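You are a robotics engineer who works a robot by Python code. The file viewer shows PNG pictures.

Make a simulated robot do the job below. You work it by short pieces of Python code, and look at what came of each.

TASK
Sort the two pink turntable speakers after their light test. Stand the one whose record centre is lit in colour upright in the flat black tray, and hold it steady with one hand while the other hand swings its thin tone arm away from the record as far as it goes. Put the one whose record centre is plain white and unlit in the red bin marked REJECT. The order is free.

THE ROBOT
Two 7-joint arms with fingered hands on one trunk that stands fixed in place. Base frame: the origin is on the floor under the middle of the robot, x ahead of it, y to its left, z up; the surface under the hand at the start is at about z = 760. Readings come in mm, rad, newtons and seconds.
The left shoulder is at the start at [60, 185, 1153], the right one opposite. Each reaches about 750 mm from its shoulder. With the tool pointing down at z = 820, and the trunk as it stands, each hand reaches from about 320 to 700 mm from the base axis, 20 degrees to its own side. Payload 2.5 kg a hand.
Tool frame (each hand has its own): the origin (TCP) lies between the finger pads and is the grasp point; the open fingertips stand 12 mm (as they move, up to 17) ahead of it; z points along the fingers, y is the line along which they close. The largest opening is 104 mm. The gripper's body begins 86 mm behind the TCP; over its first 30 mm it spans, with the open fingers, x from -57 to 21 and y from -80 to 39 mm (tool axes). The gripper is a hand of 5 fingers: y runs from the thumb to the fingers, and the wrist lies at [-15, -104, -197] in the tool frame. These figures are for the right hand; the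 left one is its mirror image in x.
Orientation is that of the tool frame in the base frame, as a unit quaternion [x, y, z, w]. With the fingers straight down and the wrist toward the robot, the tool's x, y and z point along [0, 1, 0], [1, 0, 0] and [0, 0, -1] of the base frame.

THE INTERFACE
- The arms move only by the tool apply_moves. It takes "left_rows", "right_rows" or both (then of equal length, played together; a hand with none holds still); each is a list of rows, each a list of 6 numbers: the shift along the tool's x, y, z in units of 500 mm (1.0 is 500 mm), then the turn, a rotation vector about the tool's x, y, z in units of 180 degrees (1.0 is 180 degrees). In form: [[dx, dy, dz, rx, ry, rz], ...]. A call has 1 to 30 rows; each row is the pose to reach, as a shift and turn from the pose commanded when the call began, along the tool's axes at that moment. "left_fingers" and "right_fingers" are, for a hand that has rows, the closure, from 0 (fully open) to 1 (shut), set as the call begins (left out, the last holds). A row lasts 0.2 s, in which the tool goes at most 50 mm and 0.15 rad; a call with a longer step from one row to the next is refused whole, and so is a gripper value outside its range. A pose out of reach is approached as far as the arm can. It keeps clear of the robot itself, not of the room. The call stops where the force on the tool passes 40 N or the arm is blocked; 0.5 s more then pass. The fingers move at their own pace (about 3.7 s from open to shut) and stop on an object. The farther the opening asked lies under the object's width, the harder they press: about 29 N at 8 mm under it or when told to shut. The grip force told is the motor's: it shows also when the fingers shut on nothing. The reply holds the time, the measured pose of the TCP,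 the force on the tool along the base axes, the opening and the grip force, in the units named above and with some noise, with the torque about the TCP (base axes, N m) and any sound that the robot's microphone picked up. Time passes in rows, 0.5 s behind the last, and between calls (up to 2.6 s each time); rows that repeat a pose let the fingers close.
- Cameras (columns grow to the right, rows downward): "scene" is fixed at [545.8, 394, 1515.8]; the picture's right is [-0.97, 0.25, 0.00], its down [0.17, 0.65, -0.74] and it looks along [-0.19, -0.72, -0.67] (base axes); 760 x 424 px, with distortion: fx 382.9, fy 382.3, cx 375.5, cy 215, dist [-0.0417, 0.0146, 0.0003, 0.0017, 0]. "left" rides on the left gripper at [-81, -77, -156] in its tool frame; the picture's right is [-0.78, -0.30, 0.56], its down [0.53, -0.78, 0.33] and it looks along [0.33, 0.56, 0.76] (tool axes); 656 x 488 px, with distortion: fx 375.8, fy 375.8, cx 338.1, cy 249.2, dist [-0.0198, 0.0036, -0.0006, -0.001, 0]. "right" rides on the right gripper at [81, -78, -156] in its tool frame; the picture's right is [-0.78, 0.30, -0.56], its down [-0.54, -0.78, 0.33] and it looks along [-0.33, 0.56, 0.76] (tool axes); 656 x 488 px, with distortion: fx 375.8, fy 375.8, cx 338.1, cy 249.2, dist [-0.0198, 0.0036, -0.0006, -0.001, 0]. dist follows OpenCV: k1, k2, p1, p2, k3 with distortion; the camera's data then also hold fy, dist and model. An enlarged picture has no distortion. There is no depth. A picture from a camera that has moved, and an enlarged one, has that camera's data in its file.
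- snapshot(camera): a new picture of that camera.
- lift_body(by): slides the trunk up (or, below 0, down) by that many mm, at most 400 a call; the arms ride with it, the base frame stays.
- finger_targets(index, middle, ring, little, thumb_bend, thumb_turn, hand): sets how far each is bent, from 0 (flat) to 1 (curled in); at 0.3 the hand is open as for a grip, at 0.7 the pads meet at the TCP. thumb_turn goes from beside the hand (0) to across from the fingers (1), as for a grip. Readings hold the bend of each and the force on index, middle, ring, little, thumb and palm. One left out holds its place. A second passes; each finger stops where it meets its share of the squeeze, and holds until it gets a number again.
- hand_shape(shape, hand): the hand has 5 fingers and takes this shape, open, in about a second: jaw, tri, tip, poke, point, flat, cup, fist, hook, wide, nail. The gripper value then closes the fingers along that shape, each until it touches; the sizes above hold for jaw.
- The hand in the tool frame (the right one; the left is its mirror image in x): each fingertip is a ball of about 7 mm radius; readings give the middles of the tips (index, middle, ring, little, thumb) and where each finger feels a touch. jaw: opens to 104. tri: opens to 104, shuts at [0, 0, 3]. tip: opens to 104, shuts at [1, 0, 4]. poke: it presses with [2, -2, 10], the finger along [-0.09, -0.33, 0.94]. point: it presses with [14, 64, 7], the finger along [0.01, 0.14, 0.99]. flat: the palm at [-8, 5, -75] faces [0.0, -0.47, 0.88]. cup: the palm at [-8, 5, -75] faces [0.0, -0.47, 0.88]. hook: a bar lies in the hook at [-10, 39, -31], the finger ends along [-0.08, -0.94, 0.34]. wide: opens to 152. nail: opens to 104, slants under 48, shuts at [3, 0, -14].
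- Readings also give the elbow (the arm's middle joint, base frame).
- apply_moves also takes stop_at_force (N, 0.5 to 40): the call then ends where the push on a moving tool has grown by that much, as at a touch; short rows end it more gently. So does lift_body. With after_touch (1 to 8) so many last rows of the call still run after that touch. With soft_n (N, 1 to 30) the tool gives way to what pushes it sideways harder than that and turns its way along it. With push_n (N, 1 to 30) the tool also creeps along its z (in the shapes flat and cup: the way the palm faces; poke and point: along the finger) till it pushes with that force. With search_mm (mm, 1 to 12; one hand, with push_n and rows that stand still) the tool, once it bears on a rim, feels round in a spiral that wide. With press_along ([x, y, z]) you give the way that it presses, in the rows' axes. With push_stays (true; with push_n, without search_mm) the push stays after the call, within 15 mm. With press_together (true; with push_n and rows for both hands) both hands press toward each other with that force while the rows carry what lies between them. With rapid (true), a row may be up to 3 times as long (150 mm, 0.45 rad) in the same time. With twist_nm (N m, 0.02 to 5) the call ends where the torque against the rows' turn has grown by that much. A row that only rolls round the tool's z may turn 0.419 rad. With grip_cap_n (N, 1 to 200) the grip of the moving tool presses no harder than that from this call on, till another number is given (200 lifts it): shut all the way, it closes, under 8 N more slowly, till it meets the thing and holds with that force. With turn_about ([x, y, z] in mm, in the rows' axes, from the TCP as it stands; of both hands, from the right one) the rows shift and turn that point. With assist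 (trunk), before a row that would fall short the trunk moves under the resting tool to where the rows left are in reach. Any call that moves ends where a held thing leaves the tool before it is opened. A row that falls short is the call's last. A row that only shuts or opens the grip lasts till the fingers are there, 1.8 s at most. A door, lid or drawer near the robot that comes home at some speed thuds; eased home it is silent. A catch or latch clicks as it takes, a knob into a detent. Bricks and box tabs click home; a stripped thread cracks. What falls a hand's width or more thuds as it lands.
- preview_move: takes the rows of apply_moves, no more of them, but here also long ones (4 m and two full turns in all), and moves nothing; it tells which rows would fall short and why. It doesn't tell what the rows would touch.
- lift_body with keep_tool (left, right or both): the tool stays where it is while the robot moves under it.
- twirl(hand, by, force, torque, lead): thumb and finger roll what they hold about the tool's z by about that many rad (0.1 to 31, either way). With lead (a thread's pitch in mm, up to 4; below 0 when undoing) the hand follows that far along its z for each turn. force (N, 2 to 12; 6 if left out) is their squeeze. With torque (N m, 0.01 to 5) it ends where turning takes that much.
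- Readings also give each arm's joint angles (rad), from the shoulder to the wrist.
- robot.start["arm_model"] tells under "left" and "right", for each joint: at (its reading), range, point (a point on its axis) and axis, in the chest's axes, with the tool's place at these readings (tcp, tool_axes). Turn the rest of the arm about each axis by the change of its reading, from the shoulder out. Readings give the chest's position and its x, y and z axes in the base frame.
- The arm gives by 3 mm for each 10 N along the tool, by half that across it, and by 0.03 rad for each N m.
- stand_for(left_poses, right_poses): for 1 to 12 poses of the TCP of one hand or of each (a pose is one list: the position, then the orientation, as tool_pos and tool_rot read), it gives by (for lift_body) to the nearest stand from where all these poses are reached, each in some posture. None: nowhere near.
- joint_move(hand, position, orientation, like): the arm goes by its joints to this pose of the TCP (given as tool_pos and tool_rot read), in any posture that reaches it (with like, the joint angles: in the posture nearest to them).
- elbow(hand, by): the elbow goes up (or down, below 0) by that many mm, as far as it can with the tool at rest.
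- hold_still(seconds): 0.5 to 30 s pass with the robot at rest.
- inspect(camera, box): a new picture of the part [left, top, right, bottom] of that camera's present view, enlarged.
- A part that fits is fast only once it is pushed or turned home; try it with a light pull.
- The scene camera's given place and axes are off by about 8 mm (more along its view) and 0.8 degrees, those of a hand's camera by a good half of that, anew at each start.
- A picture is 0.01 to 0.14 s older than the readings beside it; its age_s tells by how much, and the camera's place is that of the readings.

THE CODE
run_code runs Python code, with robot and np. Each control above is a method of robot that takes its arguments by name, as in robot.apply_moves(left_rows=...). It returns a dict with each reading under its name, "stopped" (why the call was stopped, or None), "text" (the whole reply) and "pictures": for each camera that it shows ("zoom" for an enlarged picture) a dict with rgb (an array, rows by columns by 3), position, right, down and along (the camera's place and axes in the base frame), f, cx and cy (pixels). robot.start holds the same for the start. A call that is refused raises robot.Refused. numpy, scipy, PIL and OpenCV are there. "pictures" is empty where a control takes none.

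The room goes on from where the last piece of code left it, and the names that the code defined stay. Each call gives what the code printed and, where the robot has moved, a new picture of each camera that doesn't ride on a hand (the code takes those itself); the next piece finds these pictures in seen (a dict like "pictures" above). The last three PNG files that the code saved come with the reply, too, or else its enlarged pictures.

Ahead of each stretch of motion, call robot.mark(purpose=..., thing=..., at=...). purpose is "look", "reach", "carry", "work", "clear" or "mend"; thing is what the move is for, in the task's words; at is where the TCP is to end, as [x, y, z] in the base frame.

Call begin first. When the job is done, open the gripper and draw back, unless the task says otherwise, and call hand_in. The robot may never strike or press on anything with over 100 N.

Request:
begin()

```text
The code runs in /workdir/runs/start0.
time: 0.0
left_tool_pos: [438.1, -46.6, 1104.6]
left_tool_rot: [0.707, 0.707, -0.001, 0.0]
left_ft_force: [0.0, -0.4, -1.2]
left_ft_torque: [-0.01, 0.01, -0.01]
left_finger_gap: 103.8
left_finger_force: 0.1
left_shape: jaw
left_bend: [0.3, 0.3, 0.3, 0.3, 0.3, 0.97]
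left_finger forces: [0.0, 0.0, 0.0, 0.1, 0.0, 0.0]
left_fingertips: [[-6.0, 57.5, 2.9], [11.1, 59.5, 3.8], [27.9, 60.1, 0.3], [42.9, 56.6, -18.6], [0.6, -58.7, 1.8]]
left_joint angles: [1.902, 0.199, -1.375, 1.7, 1.278, -1.733, 1.45]
left_elbow: [314.0, 218.3, 1244.1]
right_tool_pos: [292.1, -431.6, 1044.1]
right_tool_rot: [0.708, 0.706, -0.001, -0.001]
right_ft_force: [-0.4, 0.5, 0.0]
right_ft_torque: [0.0, -0.01, 0.0]
right_finger_gap: 103.8
right_finger_force: 0.2
right_shape: jaw
right_bend: [0.3, 0.3, 0.3, 0.3, 0.3, 0.97]
right_finger forces: [0.0, 0.0, 0.1, 0.0, 0.0, 0.1]
right_fingertips: [[5.8, 58.2, 3.0], [-11.0, 59.2, 4.4], [-28.2, 59.0, -0.4], [-42.5, 57.2, -19.0], [0.0, -59.1, 1.4]]
right_joint angles: [-0.232, 1.035, 1.162, 2.077, 1.368, -1.908, 0.007]
right_elbow: [39.8, -427.7, 1032.7]
trunk travel left (down, up): [-708.0, 142.0]
chest position: [2.8, -2.8, 1152.7]
chest axes: [[1.0, 0.0002, -0.0027], [-0.0002, 1.0, 0.0022], [0.0027, -0.0022, 1.0]]
at 0 s; pictures: scene
```

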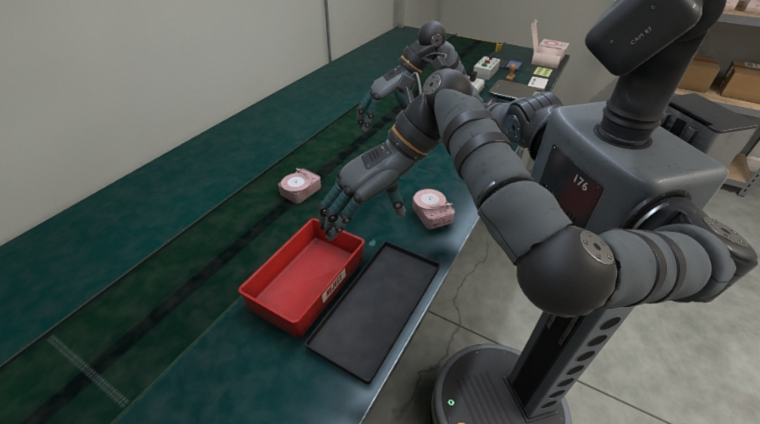

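```python
from PIL import Image
import cv2
print(robot.start.keys())
print(robot.start['arm_model'])
def save(p,name,scale=1):
    im=Image.fromarray(p['rgb'])
    if scale!=1: im=im.resize((int(im.width*scale),int(im.height*scale)),Image.LANCZOS)
    im.save(name)
z1=robot.inspect(camera='scene',box=[265,155,335,215])
z2=robot.inspect(camera='scene',box=[398,178,468,238])
print(z1['text'])
for z in (z1,z2):
    p=z['pictures']['zoom']; print({k:(v if k!='rgb' else v.shape) for k,v in p.items()})
save(z1['pictures']['zoom'],'z1.png');save(z2['pictures']['zoom'],'z2.png')
s=robot.snapshot(camera='scene'); save(s['pictures']['scene'],'s.png',2)
print({k:(v if k!='rgb' else v.shape) for k,v in s['pictures']['scene'].items()})
```

```text
dict_keys(['stopped', 'text', 'time', 'left_tool_pos', 'left_tool_rot', 'left_ft_force', 'left_ft_torque', 'left_finger_gap', 'left_finger_force', 'left_shape', 'left_bend', 'left_finger forces', 'left_fingertips', 'left_joint angles', 'left_elbow', 'right_tool_pos', 'right_tool_rot', 'right_ft_force', 'right_ft_torque', 'right_finger_gap', 'right_finger_force', 'right_shape', 'right_bend', 'right_finger forces', 'right_fingertips', 'right_joint angles', 'right_elbow', 'trunk travel left (down, up)', 'chest position', 'chest axes', 'pictures', 'arm_model'])
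{'left': {'at': [1.90276, 0.19862, -1.37567, 1.7003, 1.27776, -1.73381, 1.45002], 'range': [[-1.15192, 2.96706], [-0.40143, 2.56563], [-2.56563, 2.56563], [0.03491, 2.51327], [-2.86234, 2.86234], [-2.00713, 2.00713], [-3.00197, 3.00197]], 'point': [[56.8, 127.3, -0.2], [56.8, 187.5, -0.3], [131.8, 203.6, 25.8], [309.2, 221.8, 91.5], [327.8, 143.4, 115.3], [327.5, -26.3, 150.9], [360.8, -26.4, 107.1]], 'axis': [[0.0, -1.0, 0.0022], [-0.3285, 0.0021, 0.9445], [-0.9259, -0.1981, -0.3216], [0.3584, -0.1922, -0.9136], [0.0015, 0.9787, -0.2053], [-0.7902, -0.1247, -0.6], [-0.605, 0.0021, 0.7962]], 'slides': [False, False, False, False, False, False, False], 'tcp': [432.8, -42.0, -45.9], 'tool_axes': [[-0.0021, 1.0, -0.0043], [1.0, 0.0021, 0.0039], [0.004, -0.0043, -1.0]]}, 'right': {'at': [-0.23195, 1.03533, 1.16291, 2.07694, 1.36851, -1.90782, 0.00611], 'range': [[-1.15192, 2.96706], [-0.40143, 2.56563], [-2.56563, 2.56563], [0.03491, 2.51327], [-2.86234, 2.86234], [-2.00713, 2.00713], [-3.00197, 3.00197]], 'point': [[56.8, -122.3, 0.4], [56.8, -182.5, 0.5], [47.4, -252.2, -39.6], [36.8, -424.3, -119.6], [85.2, -443.1, -53.5], [180.8, -441.6, 91.2], [214.1, -441.7, 47.4]], 'axis': [[0.0, -1.0, 0.0022], [-0.9738, 0.0005, 0.2273], [-0.116, -0.8611, -0.4951], [-0.8164, -0.2012, 0.5412], [0.551, 0.0091, 0.8345], [0.0053, -1.0, 0.0073], [0.6053, -0.0026, -0.796]], 'slides': [False, False, False, False, False, False, False], 'tcp': [286.1, -427.2, -105.7], 'tool_axes': [[-0.0004, 1.0, -0.0036], [1.0, 0.0004, 0.0044], [0.0044, -0.0036, -1.0]]}}
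6.98 times; it has an f, cx and cy of its own
{'position': array([ 545.8,  394. , 1515.8]), 'right': array([-0.9678,  0.2517,  0.    ]), 'down': array([ 0.1695,  0.6517, -0.7393]), 'along': array([-0.1861, -0.7155, -0.6734]), 'f': 2671.3, 'cx': 909.2, 'cy': 421.4, 'age_s': 0.11, 'rgb': (422, 760, 3)}
{'position': array([ 545.8,  394. , 1515.8]), 'right': array([-0.9678,  0.2517,  0.    ]), 'down': array([ 0.1695,  0.6517, -0.7393]), 'along': array([-0.1861, -0.7155, -0.6734]), 'f': 2678.8, 'cx': -22.9, 'cy': 259.9, 'age_s': 0.11, 'rgb': (422, 760, 3)}
{'position': array([ 545.8,  394. , 1515.8]), 'right': array([-0.9678,  0.2517,  0.    ]), 'down': array([ 0.1695,  0.6517, -0.7393]), 'along': array([-0.1861, -0.7155, -0.6734]), 'f': 382.9, 'cx': 375.5, 'cy': 215.0, 'fy': 382.3, 'dist': array([-0.0417,  0.0146,  0.0003,  0.0017,  0.    ]), 'model': 'radial', 'age_s': 0.11, 'rgb': (424, 760, 3)}
at 0 s; pictures: z1.png, z2.png, s.png
```

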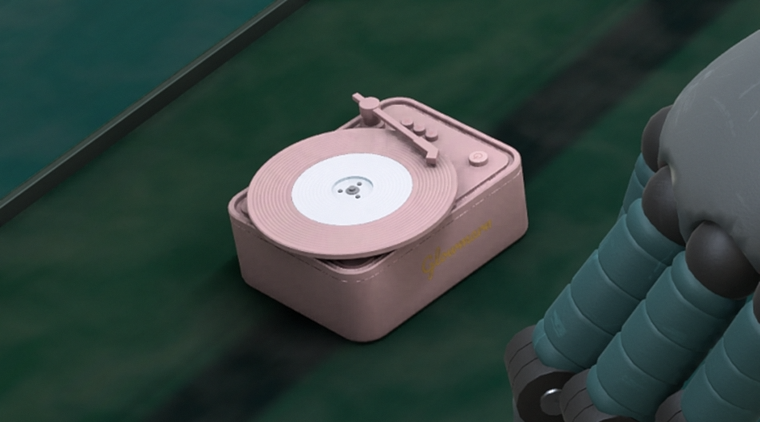

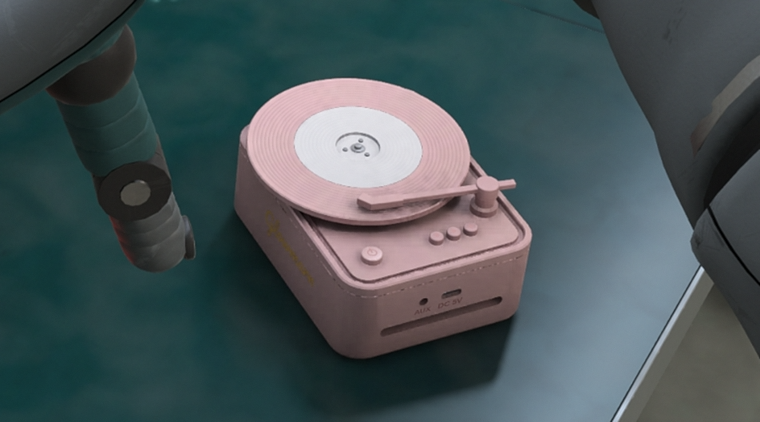

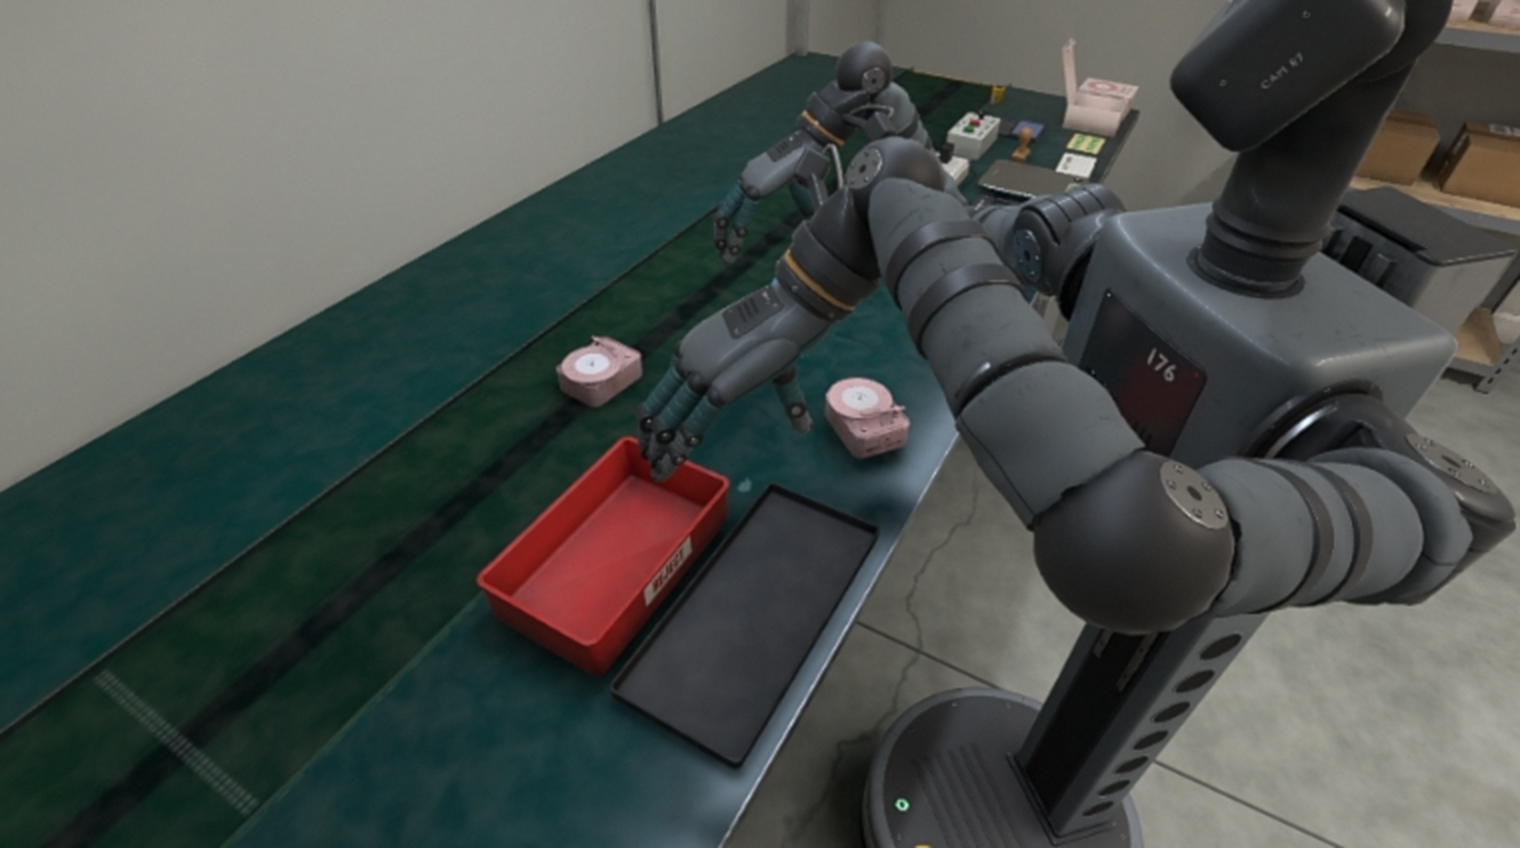

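```python
a=z1['pictures']['zoom']['rgb'];b=z2['pictures']['zoom']['rgb']
print(a[180:195,385:405].mean((0,1)), a[225:240,300:350].mean((0,1)))
print(b[140:160,390:410].mean((0,1)), b[85:100,330:380].mean((0,1)))
l=robot.snapshot(camera='left');r=robot.snapshot(camera='right')
save(l['pictures']['left'],'l.png',1.5);save(r['pictures']['right'],'r.png',1.5)
print(l['text'])
for p in (l['pictures']['left'],r['pictures']['right']): print({k:(v if k!='rgb' else v.shape) for k,v in p.items()})
```

```text
[237.74333333 239.59       248.85666667] [211.38       179.70266667 185.97066667]
[220.8475 220.595  225.9725] [222.02666667 187.424      191.55066667]
taken
{'position': array([ 362.1, -128.6, 1260.1]), 'right': array([-0.2943, -0.7765, -0.5571]), 'down': array([-0.7786,  0.5329, -0.3315]), 'along': array([ 0.5543,  0.3362, -0.7614]), 'f': 375.8, 'cx': 338.1, 'cy': 249.2, 'fy': 375.8, 'dist': array([-0.0198,  0.0036, -0.0006, -0.001 ,  0.    ]), 'model': 'radial', 'age_s': 0.118, 'rgb': (488, 656, 3)}
{'position': array([ 215.4, -350.4, 1200.8]), 'right': array([ 0.2974, -0.7768,  0.5551]), 'down': array([-0.7772, -0.5347, -0.3319]), 'along': array([ 0.5547, -0.3328, -0.7627]), 'f': 375.8, 'cx': 338.1, 'cy': 249.2, 'fy': 375.8, 'dist': array([-0.0198,  0.0036, -0.0006, -0.001 ,  0.    ]), 'model': 'radial', 'age_s': 0.124, 'rgb': (488, 656, 3)}
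at 0 s; pictures: l.png, r.png
```

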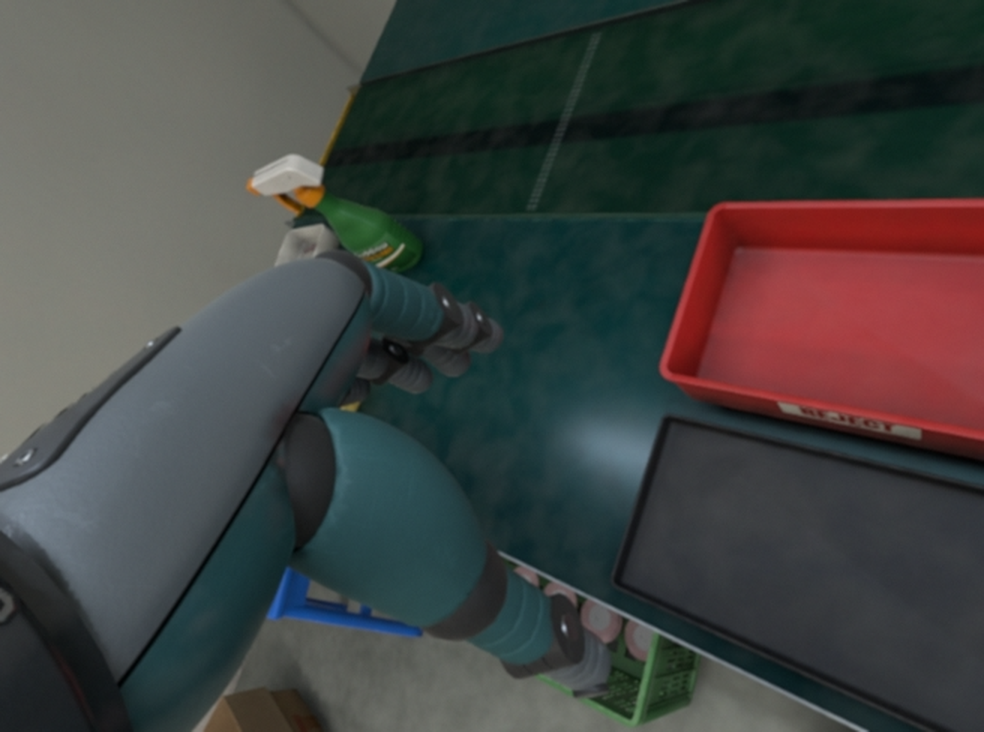

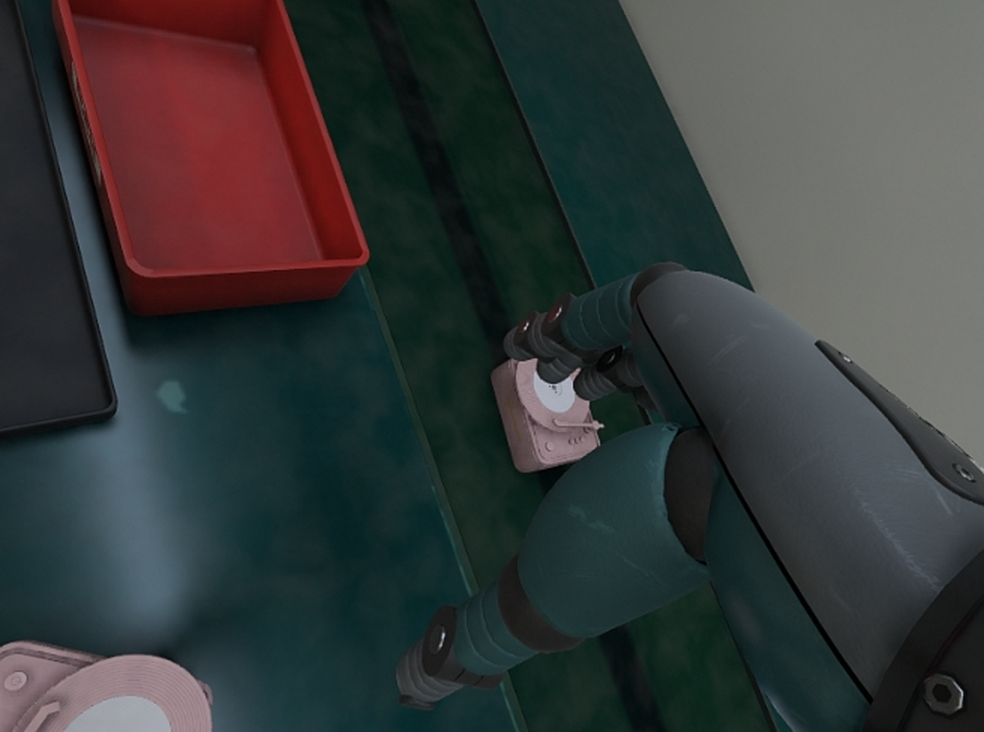

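```python
rows=[]
for i in range(6):
    h=robot.hold_still(seconds=0.6)
    a=robot.inspect(camera='scene',box=[265,155,335,215])['pictures']['zoom']['rgb']
    b=robot.inspect(camera='scene',box=[398,178,468,238])['pictures']['zoom']['rgb']
    print(h['time'],a[180:195,385:405].mean((0,1)).round(), b[140:160,390:410].mean((0,1)).round())
    rows.append(np.vstack([a[70:360,210:550],b[70:360,210:550]]))
Image.fromarray(np.hstack(rows)).save('t.png')
```

```text
0.6 [238. 240. 249.] [228. 227. 232.]
1.2 [238. 240. 249.] [228. 227. 232.]
1.8 [238. 240. 249.] [228. 227. 232.]
2.4 [238. 240. 249.] [228. 228. 232.]
3.0 [238. 240. 249.] [228. 227. 232.]
3.6 [238. 240. 249.] [228. 227. 232.]
at 4 s; pictures: scene
```

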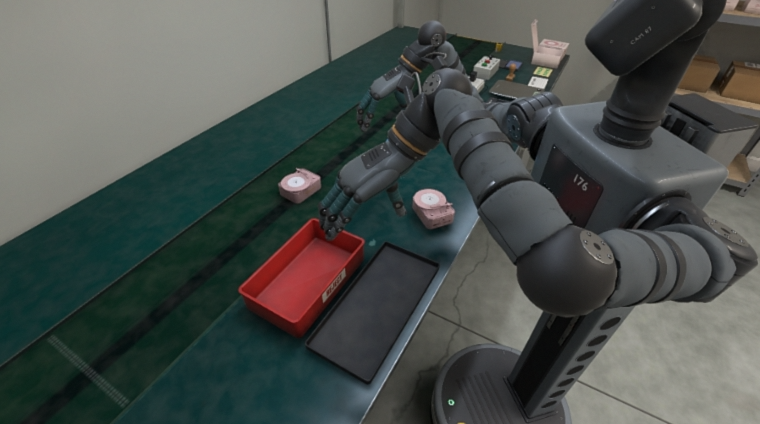

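View /workdir/runs/start0/t.png

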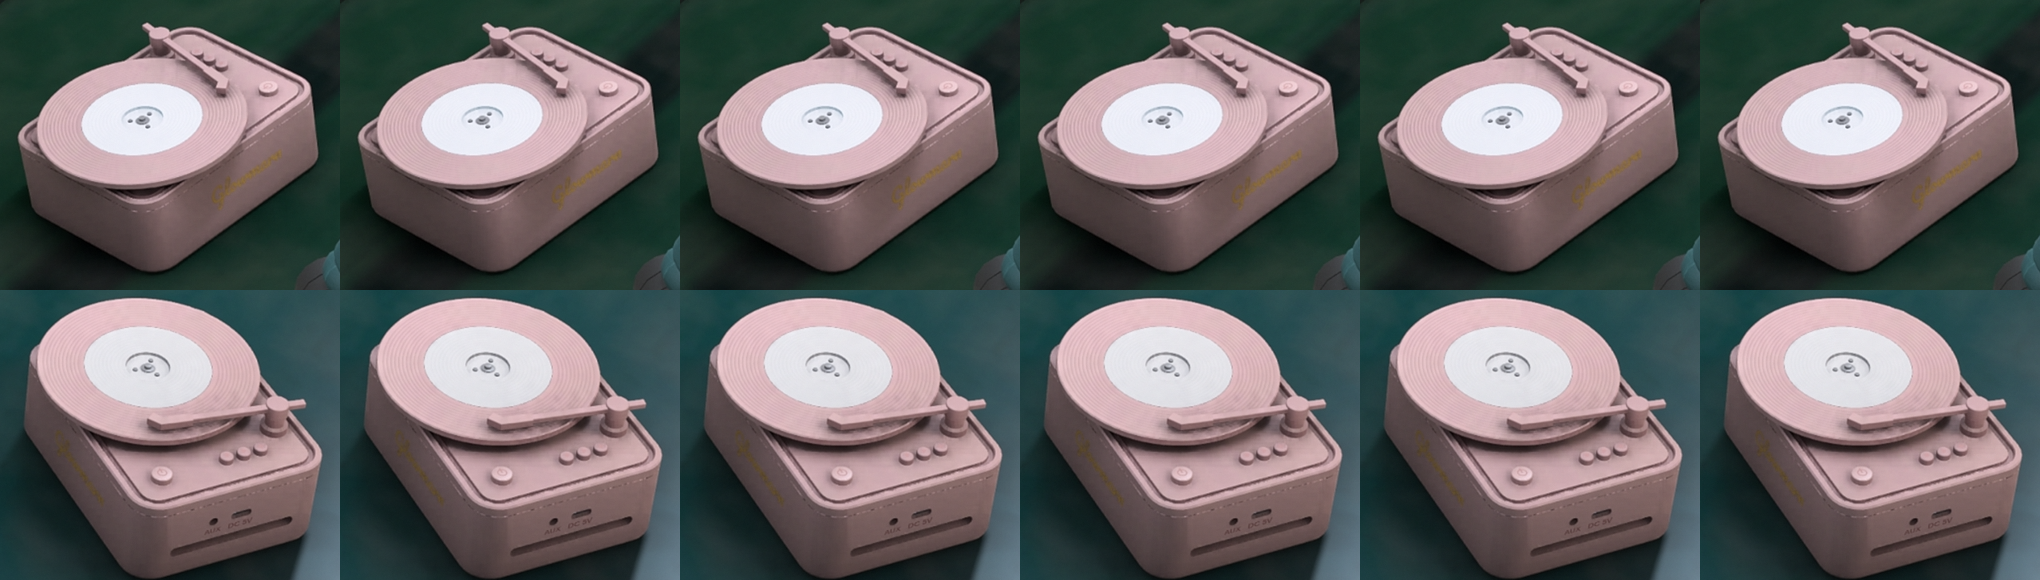

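```python
za=robot.inspect(camera='right',box=[310,220,420,325])['pictures']['zoom']
zb=robot.inspect(camera='right',box=[0,400,160,488])['pictures']['zoom']
save(za,'za.png');save(zb,'zb.png')
r=robot.snapshot(camera='right')['pictures']['right']['rgb']
print(r[265:271,365:375].mean((0,1)), r[470:485,65:100].mean((0,1)))
print(r[262:268,349:353].mean((0,1)), r[445:455,80:110].mean((0,1)))
s=robot.snapshot(camera='scene')['pictures']['scene']['rgb']
print(s[178:186,288:304].reshape(-1,3).max(0), s[195:203,422:438].reshape(-1,3).max(0))
zc=robot.inspect(camera='scene',box=[265,140,475,250])['pictures']['zoom'];save(zc,'zc.png',1.5)
```

```text
[177.53333333 183.1        195.88333333] [169.5352381  173.25142857 180.76952381]
[164.20833333 140.75       148.375     ] [164.73666667 140.72333333 147.19      ]
[219 216 226] [211 207 213]
at 4 s; pictures: za.png, zb.png, zc.png
```

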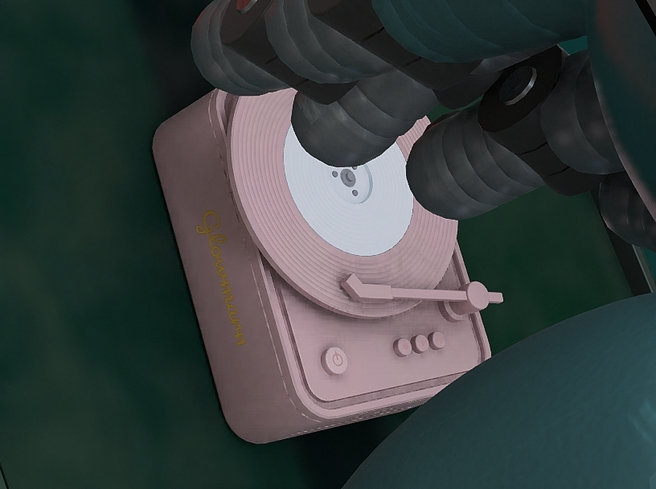

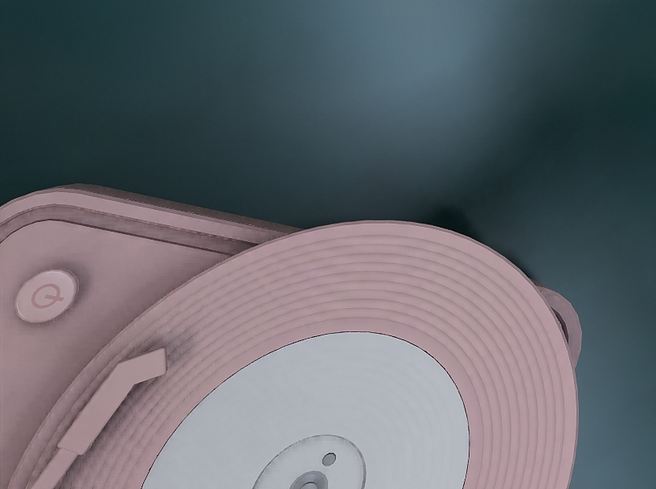

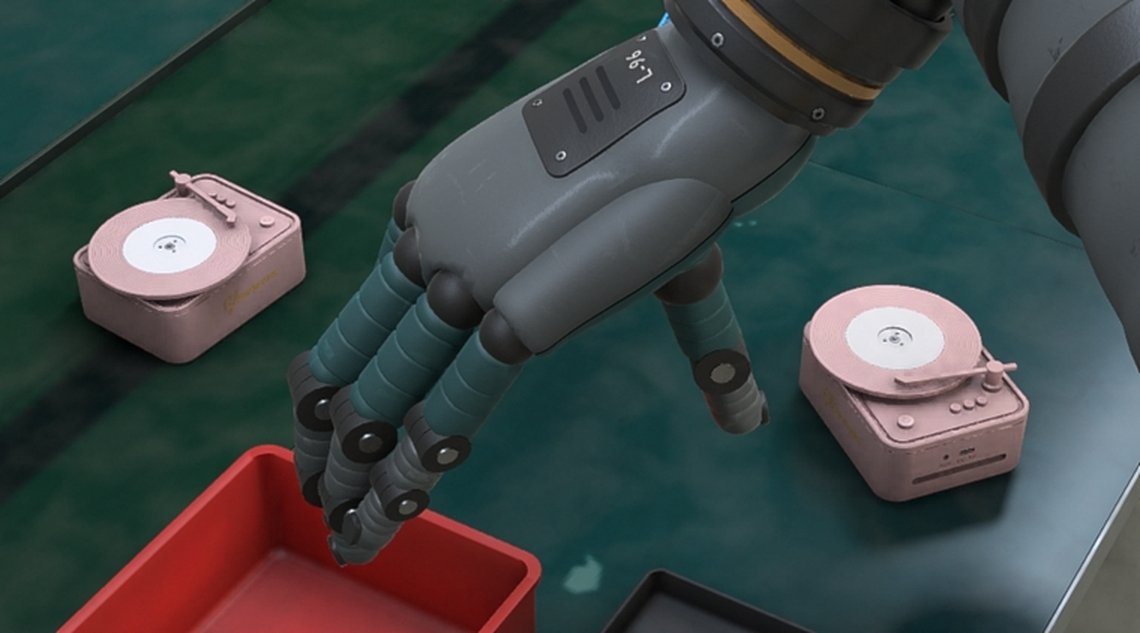

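```python
from scipy.spatial.transform import Rotation as R
from scipy.optimize import least_squares
np.set_printoptions(precision=3,suppress=True,linewidth=160)
def ray(p,u,v):
    if 'dist' in p:
        K=np.array([[p['f'],0,p['cx']],[0,p.get('fy',p['f']),p['cy']],[0,0,1]])
        x,y=cv2.undistortPoints(np.array([[[u,v]]],float),K,np.array(p['dist']))[0,0]
    else:
        x=(u-p['cx'])/p['f'];y=(v-p['cy'])/p['f']
    d=np.array(p['right'])*x+np.array(p['down'])*y+np.array(p['along'])
    return np.array(p['position']),d/np.linalg.norm(d)
def onz(p,u,v,z):
    o,d=ray(p,u,v); return o+d*(z-o[2])/d[2]
def proj(p,X):
    X=np.atleast_2d(X)-p['position']
    c=np.stack([X@p['right'],X@p['down'],X@p['along']],1)
    if 'dist' in p:
        K=np.array([[p['f'],0,p['cx']],[0,p.get('fy',p['f']),p['cy']],[0,0,1]])
        return cv2.projectPoints(c,np.zeros(3),np.zeros(3),K,np.array(p['dist']))[0][:,0]
    return np.stack([c[:,0]/c[:,2]*p['f']+p['cx'],c[:,1]/c[:,2]*p['f']+p['cy']],1)
def tri(*obs):
    A=np.zeros((3,3));b=np.zeros(3)
    rs=[ray(*o) for o in obs]
    for o,d in rs:
        M=np.eye(3)-np.outer(d,d);A+=M;b+=M@o
    X=np.linalg.solve(A,b)
    return X,[round(float(np.linalg.norm(np.cross(X-o,d))),1) for o,d in rs]
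Z1=z1['pictures']['zoom'];Z2=z2['pictures']['zoom']
print('far spindle',tri((Z1,352,189),(za,348,178)))
print('far power',tri((Z1,478,156),(za,336,360)))
print('far pivot',tri((Z1,369,103),(za,478,295)))
print('far head',tri((Z1,431,157),(za,349,282)))
print('near spindle',tri((Z2,358,146),(zb,311,486)))
print('near power',tri((Z2,372,253),(zb,46,296)))
S=robot.snapshot(camera='scene')['pictures']['scene']
zt=robot.inspect(camera='scene',box=[225,205,455,395])['pictures']['zoom'];save(zt,'zt.png',2)
zA=robot.inspect(camera='scene',box=[275,163,325,207])['pictures']['zoom'];save(zA,'zA.png',2)
zB=robot.inspect(camera='scene',box=[408,185,458,232])['pictures']['zoom'];save(zB,'zB.png',2)
```

```text
far spindle (array([ 544.481, -591.942,  782.412]), [4.9, 4.9])
far power (array([ 485.849, -611.257,  776.275]), [4.7, 4.7])
far pivot (array([ 530.722, -650.074,  787.474]), [4.1, 4.1])
far head (array([ 507.29 , -601.811,  786.181]), [5.0, 5.0])
near spindle (array([ 167.739, -396.728,  796.483]), [7.5, 7.5])
near power (array([ 182.913, -337.264,  791.837]), [8.1, 8.1])
at 4 s; pictures: zt.png, zA.png, zB.png
```

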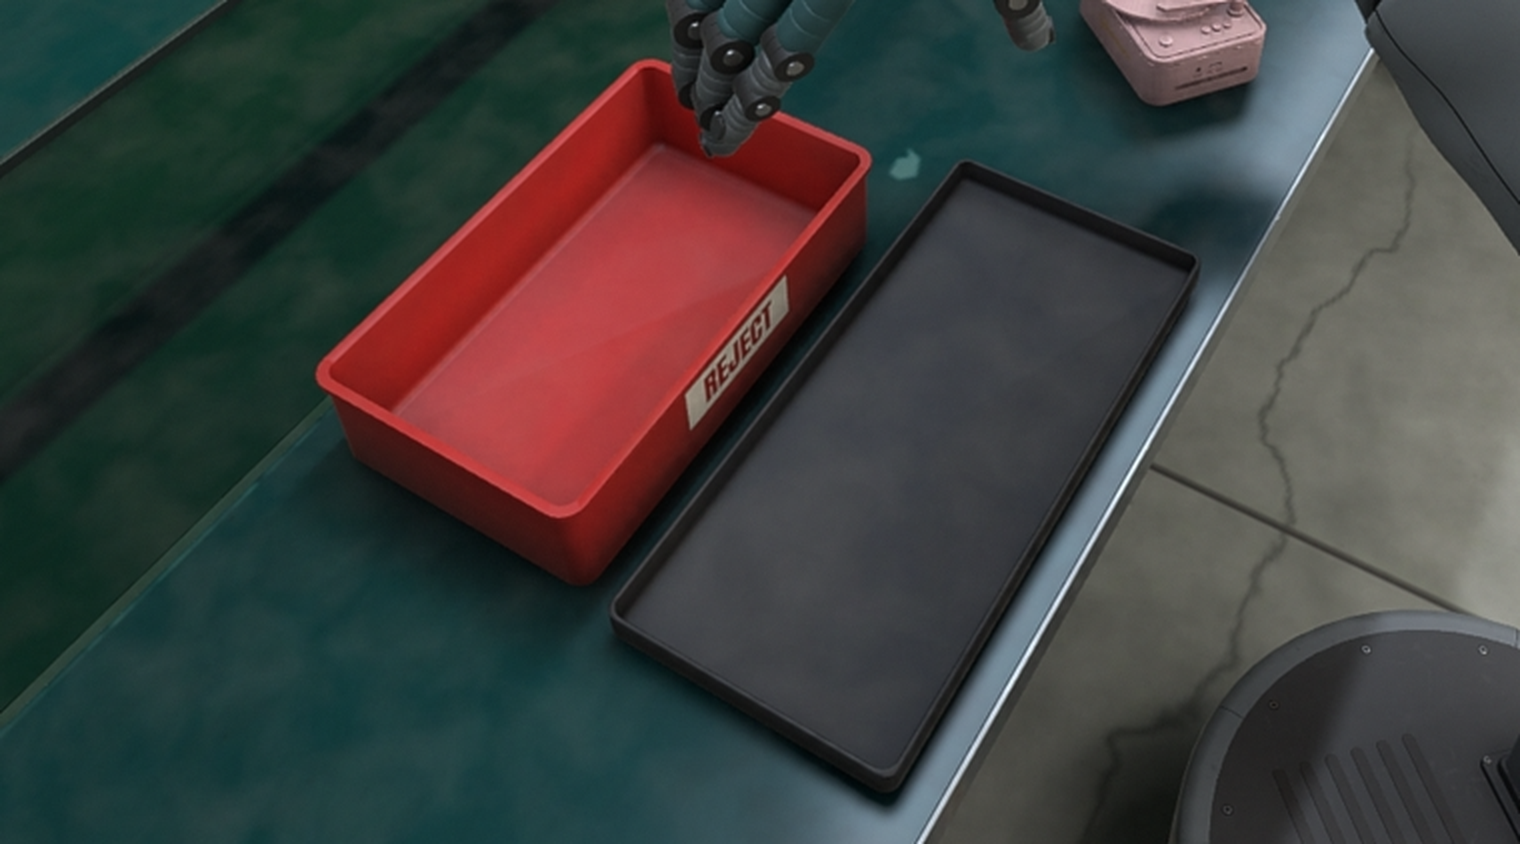

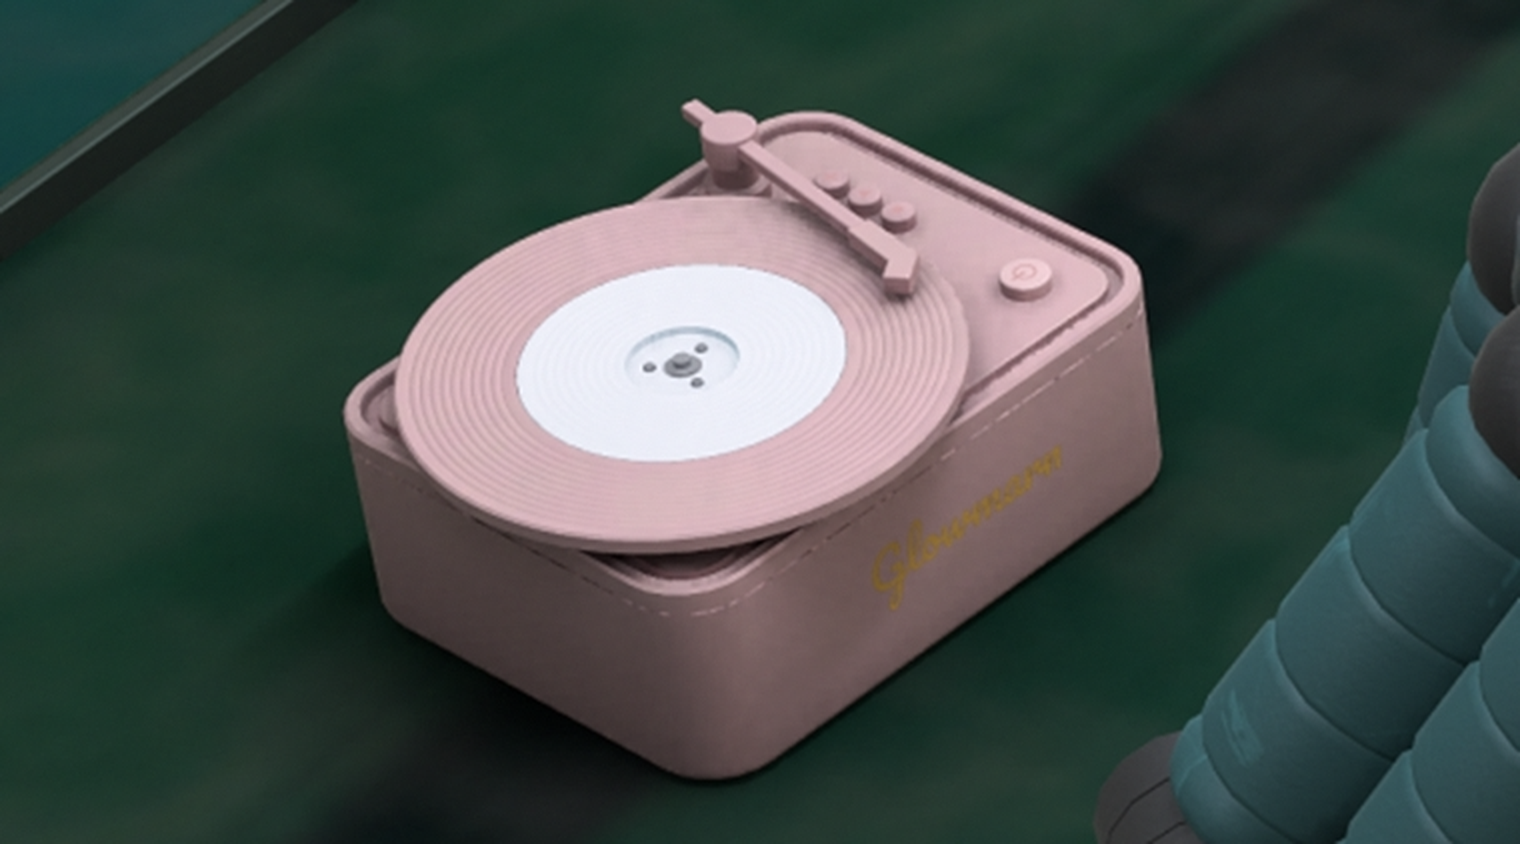

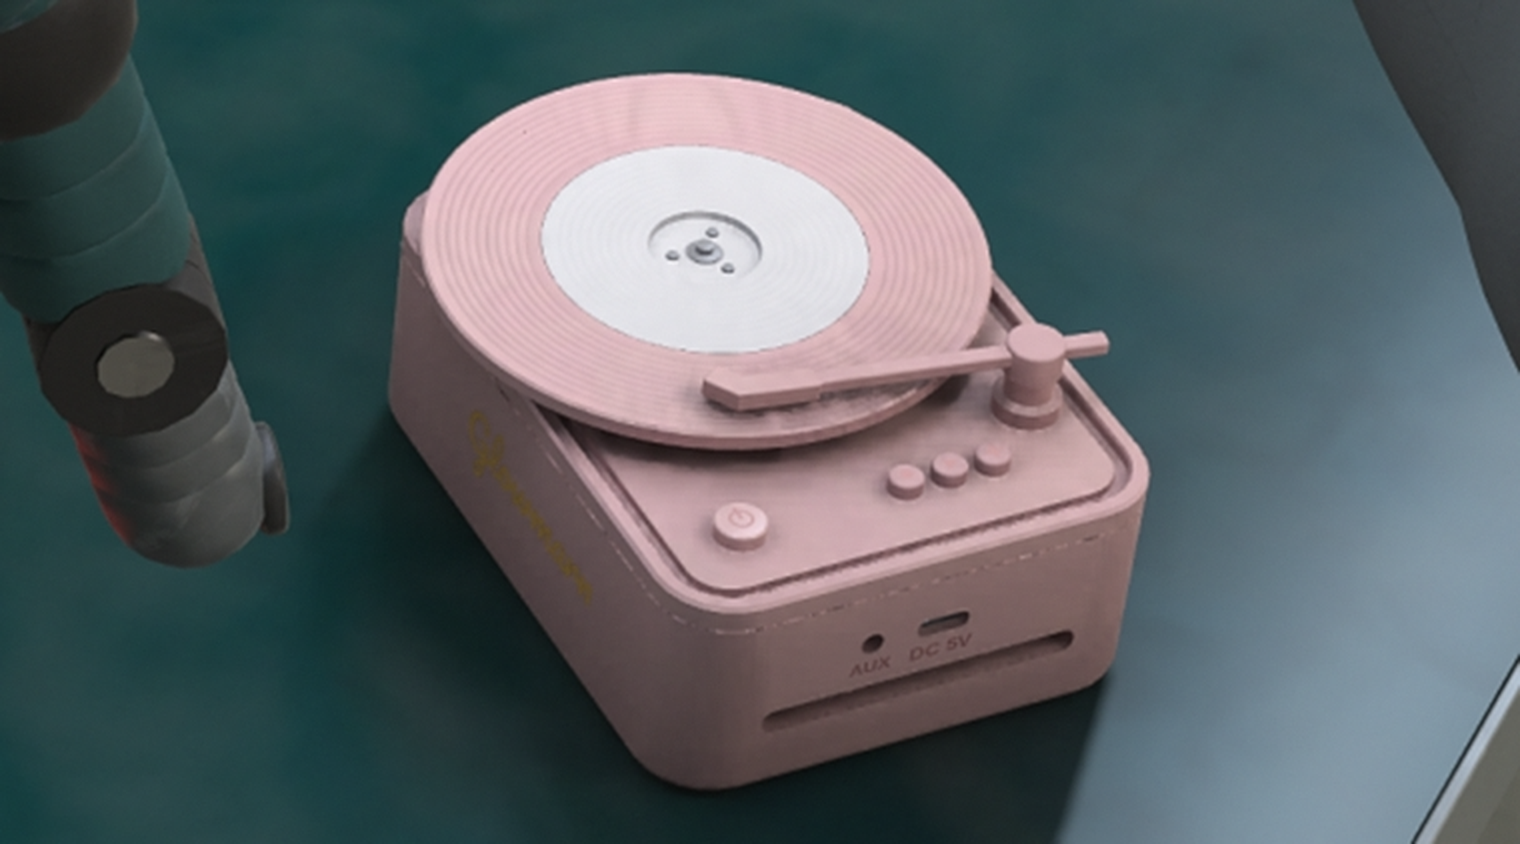

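```python
def P(p,pts,z,sc=1): 
    return np.array([onz(p,(u+.5)/sc-.5,(v+.5)/sc-.5,z) for u,v in pts]).round(1)
print('tray rim',P(zt,[(964,160),(1200,257),(893,782),(608,610)],775,2))
print('bin rim',P(zt,[(640,55),(875,155),(570,523),(312,374)],830,2))
print('bin bottom',P(zt,[(585,590),(352,456),(866,245)],760,2))
print('table edge',P(zt,[(1375,48),(918,842)],760,2))
print('A bottom',P(zA,[(385,612),(715,800),(1165,470)],760,2))
print('A top',P(zA,[(335,410),(665,612),(1160,272),(808,100)],800,2))
print('B bottom',P(zB,[(388,405),(675,802),(1125,677)],760,2))
print('B top',P(zB,[(395,215),(690,628),(1165,485)],800,2))
zr1=robot.inspect(camera='right',box=[0,100,270,310])['pictures']['zoom'];save(zr1,'zr1.png',2)
zl1=robot.inspect(camera='left',box=[380,120,656,420])['pictures']['zoom'];save(zl1,'zl1.png',2)
zh=robot.inspect(camera='scene',box=[310,170,420,250])['pictures']['zoom'];save(zh,'zh.png',2)
```

```text
tray rim [[ 341.4 -284.6  775. ]
 [ 230.5 -175.9  775. ]
 [ 474.8   73.8  775. ]
 [ 587.3  -40.7  775. ]]
bin rim [[ 522.5 -368.   830. ]
 [ 404.4 -250.8  830. ]
 [ 596.1  -56.6  830. ]
 [ 712.6 -174.   830. ]]
bin bottom [[ 597.9  -63.1  760. ]
 [ 708.7 -171.9  760. ]
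 [ 412.4 -246.   760. ]]
table edge [[  42.9 -328.8  760. ]
 [ 469.1   95.8  760. ]]
A bottom [[ 601.  -574.2  760. ]
 [ 553.8 -513.4  760. ]
 [ 472.  -579.4  760. ]]
A top [[ 602.1 -576.7  800. ]
 [ 556.1 -512.1  800. ]
 [ 468.8 -580.1  800. ]
 [ 519.1 -643.1  800. ]]
B bottom [[ 222.2 -413.5  760. ]
 [ 208.8 -312.1  760. ]
 [ 128.9 -320.9  760. ]]
B top [[ 223.1 -415.4  800. ]
 [ 211.1 -309.9  800. ]
 [ 127.6 -322.1  800. ]]
at 4 s; pictures: zr1.png, zl1.png, zh.png
```

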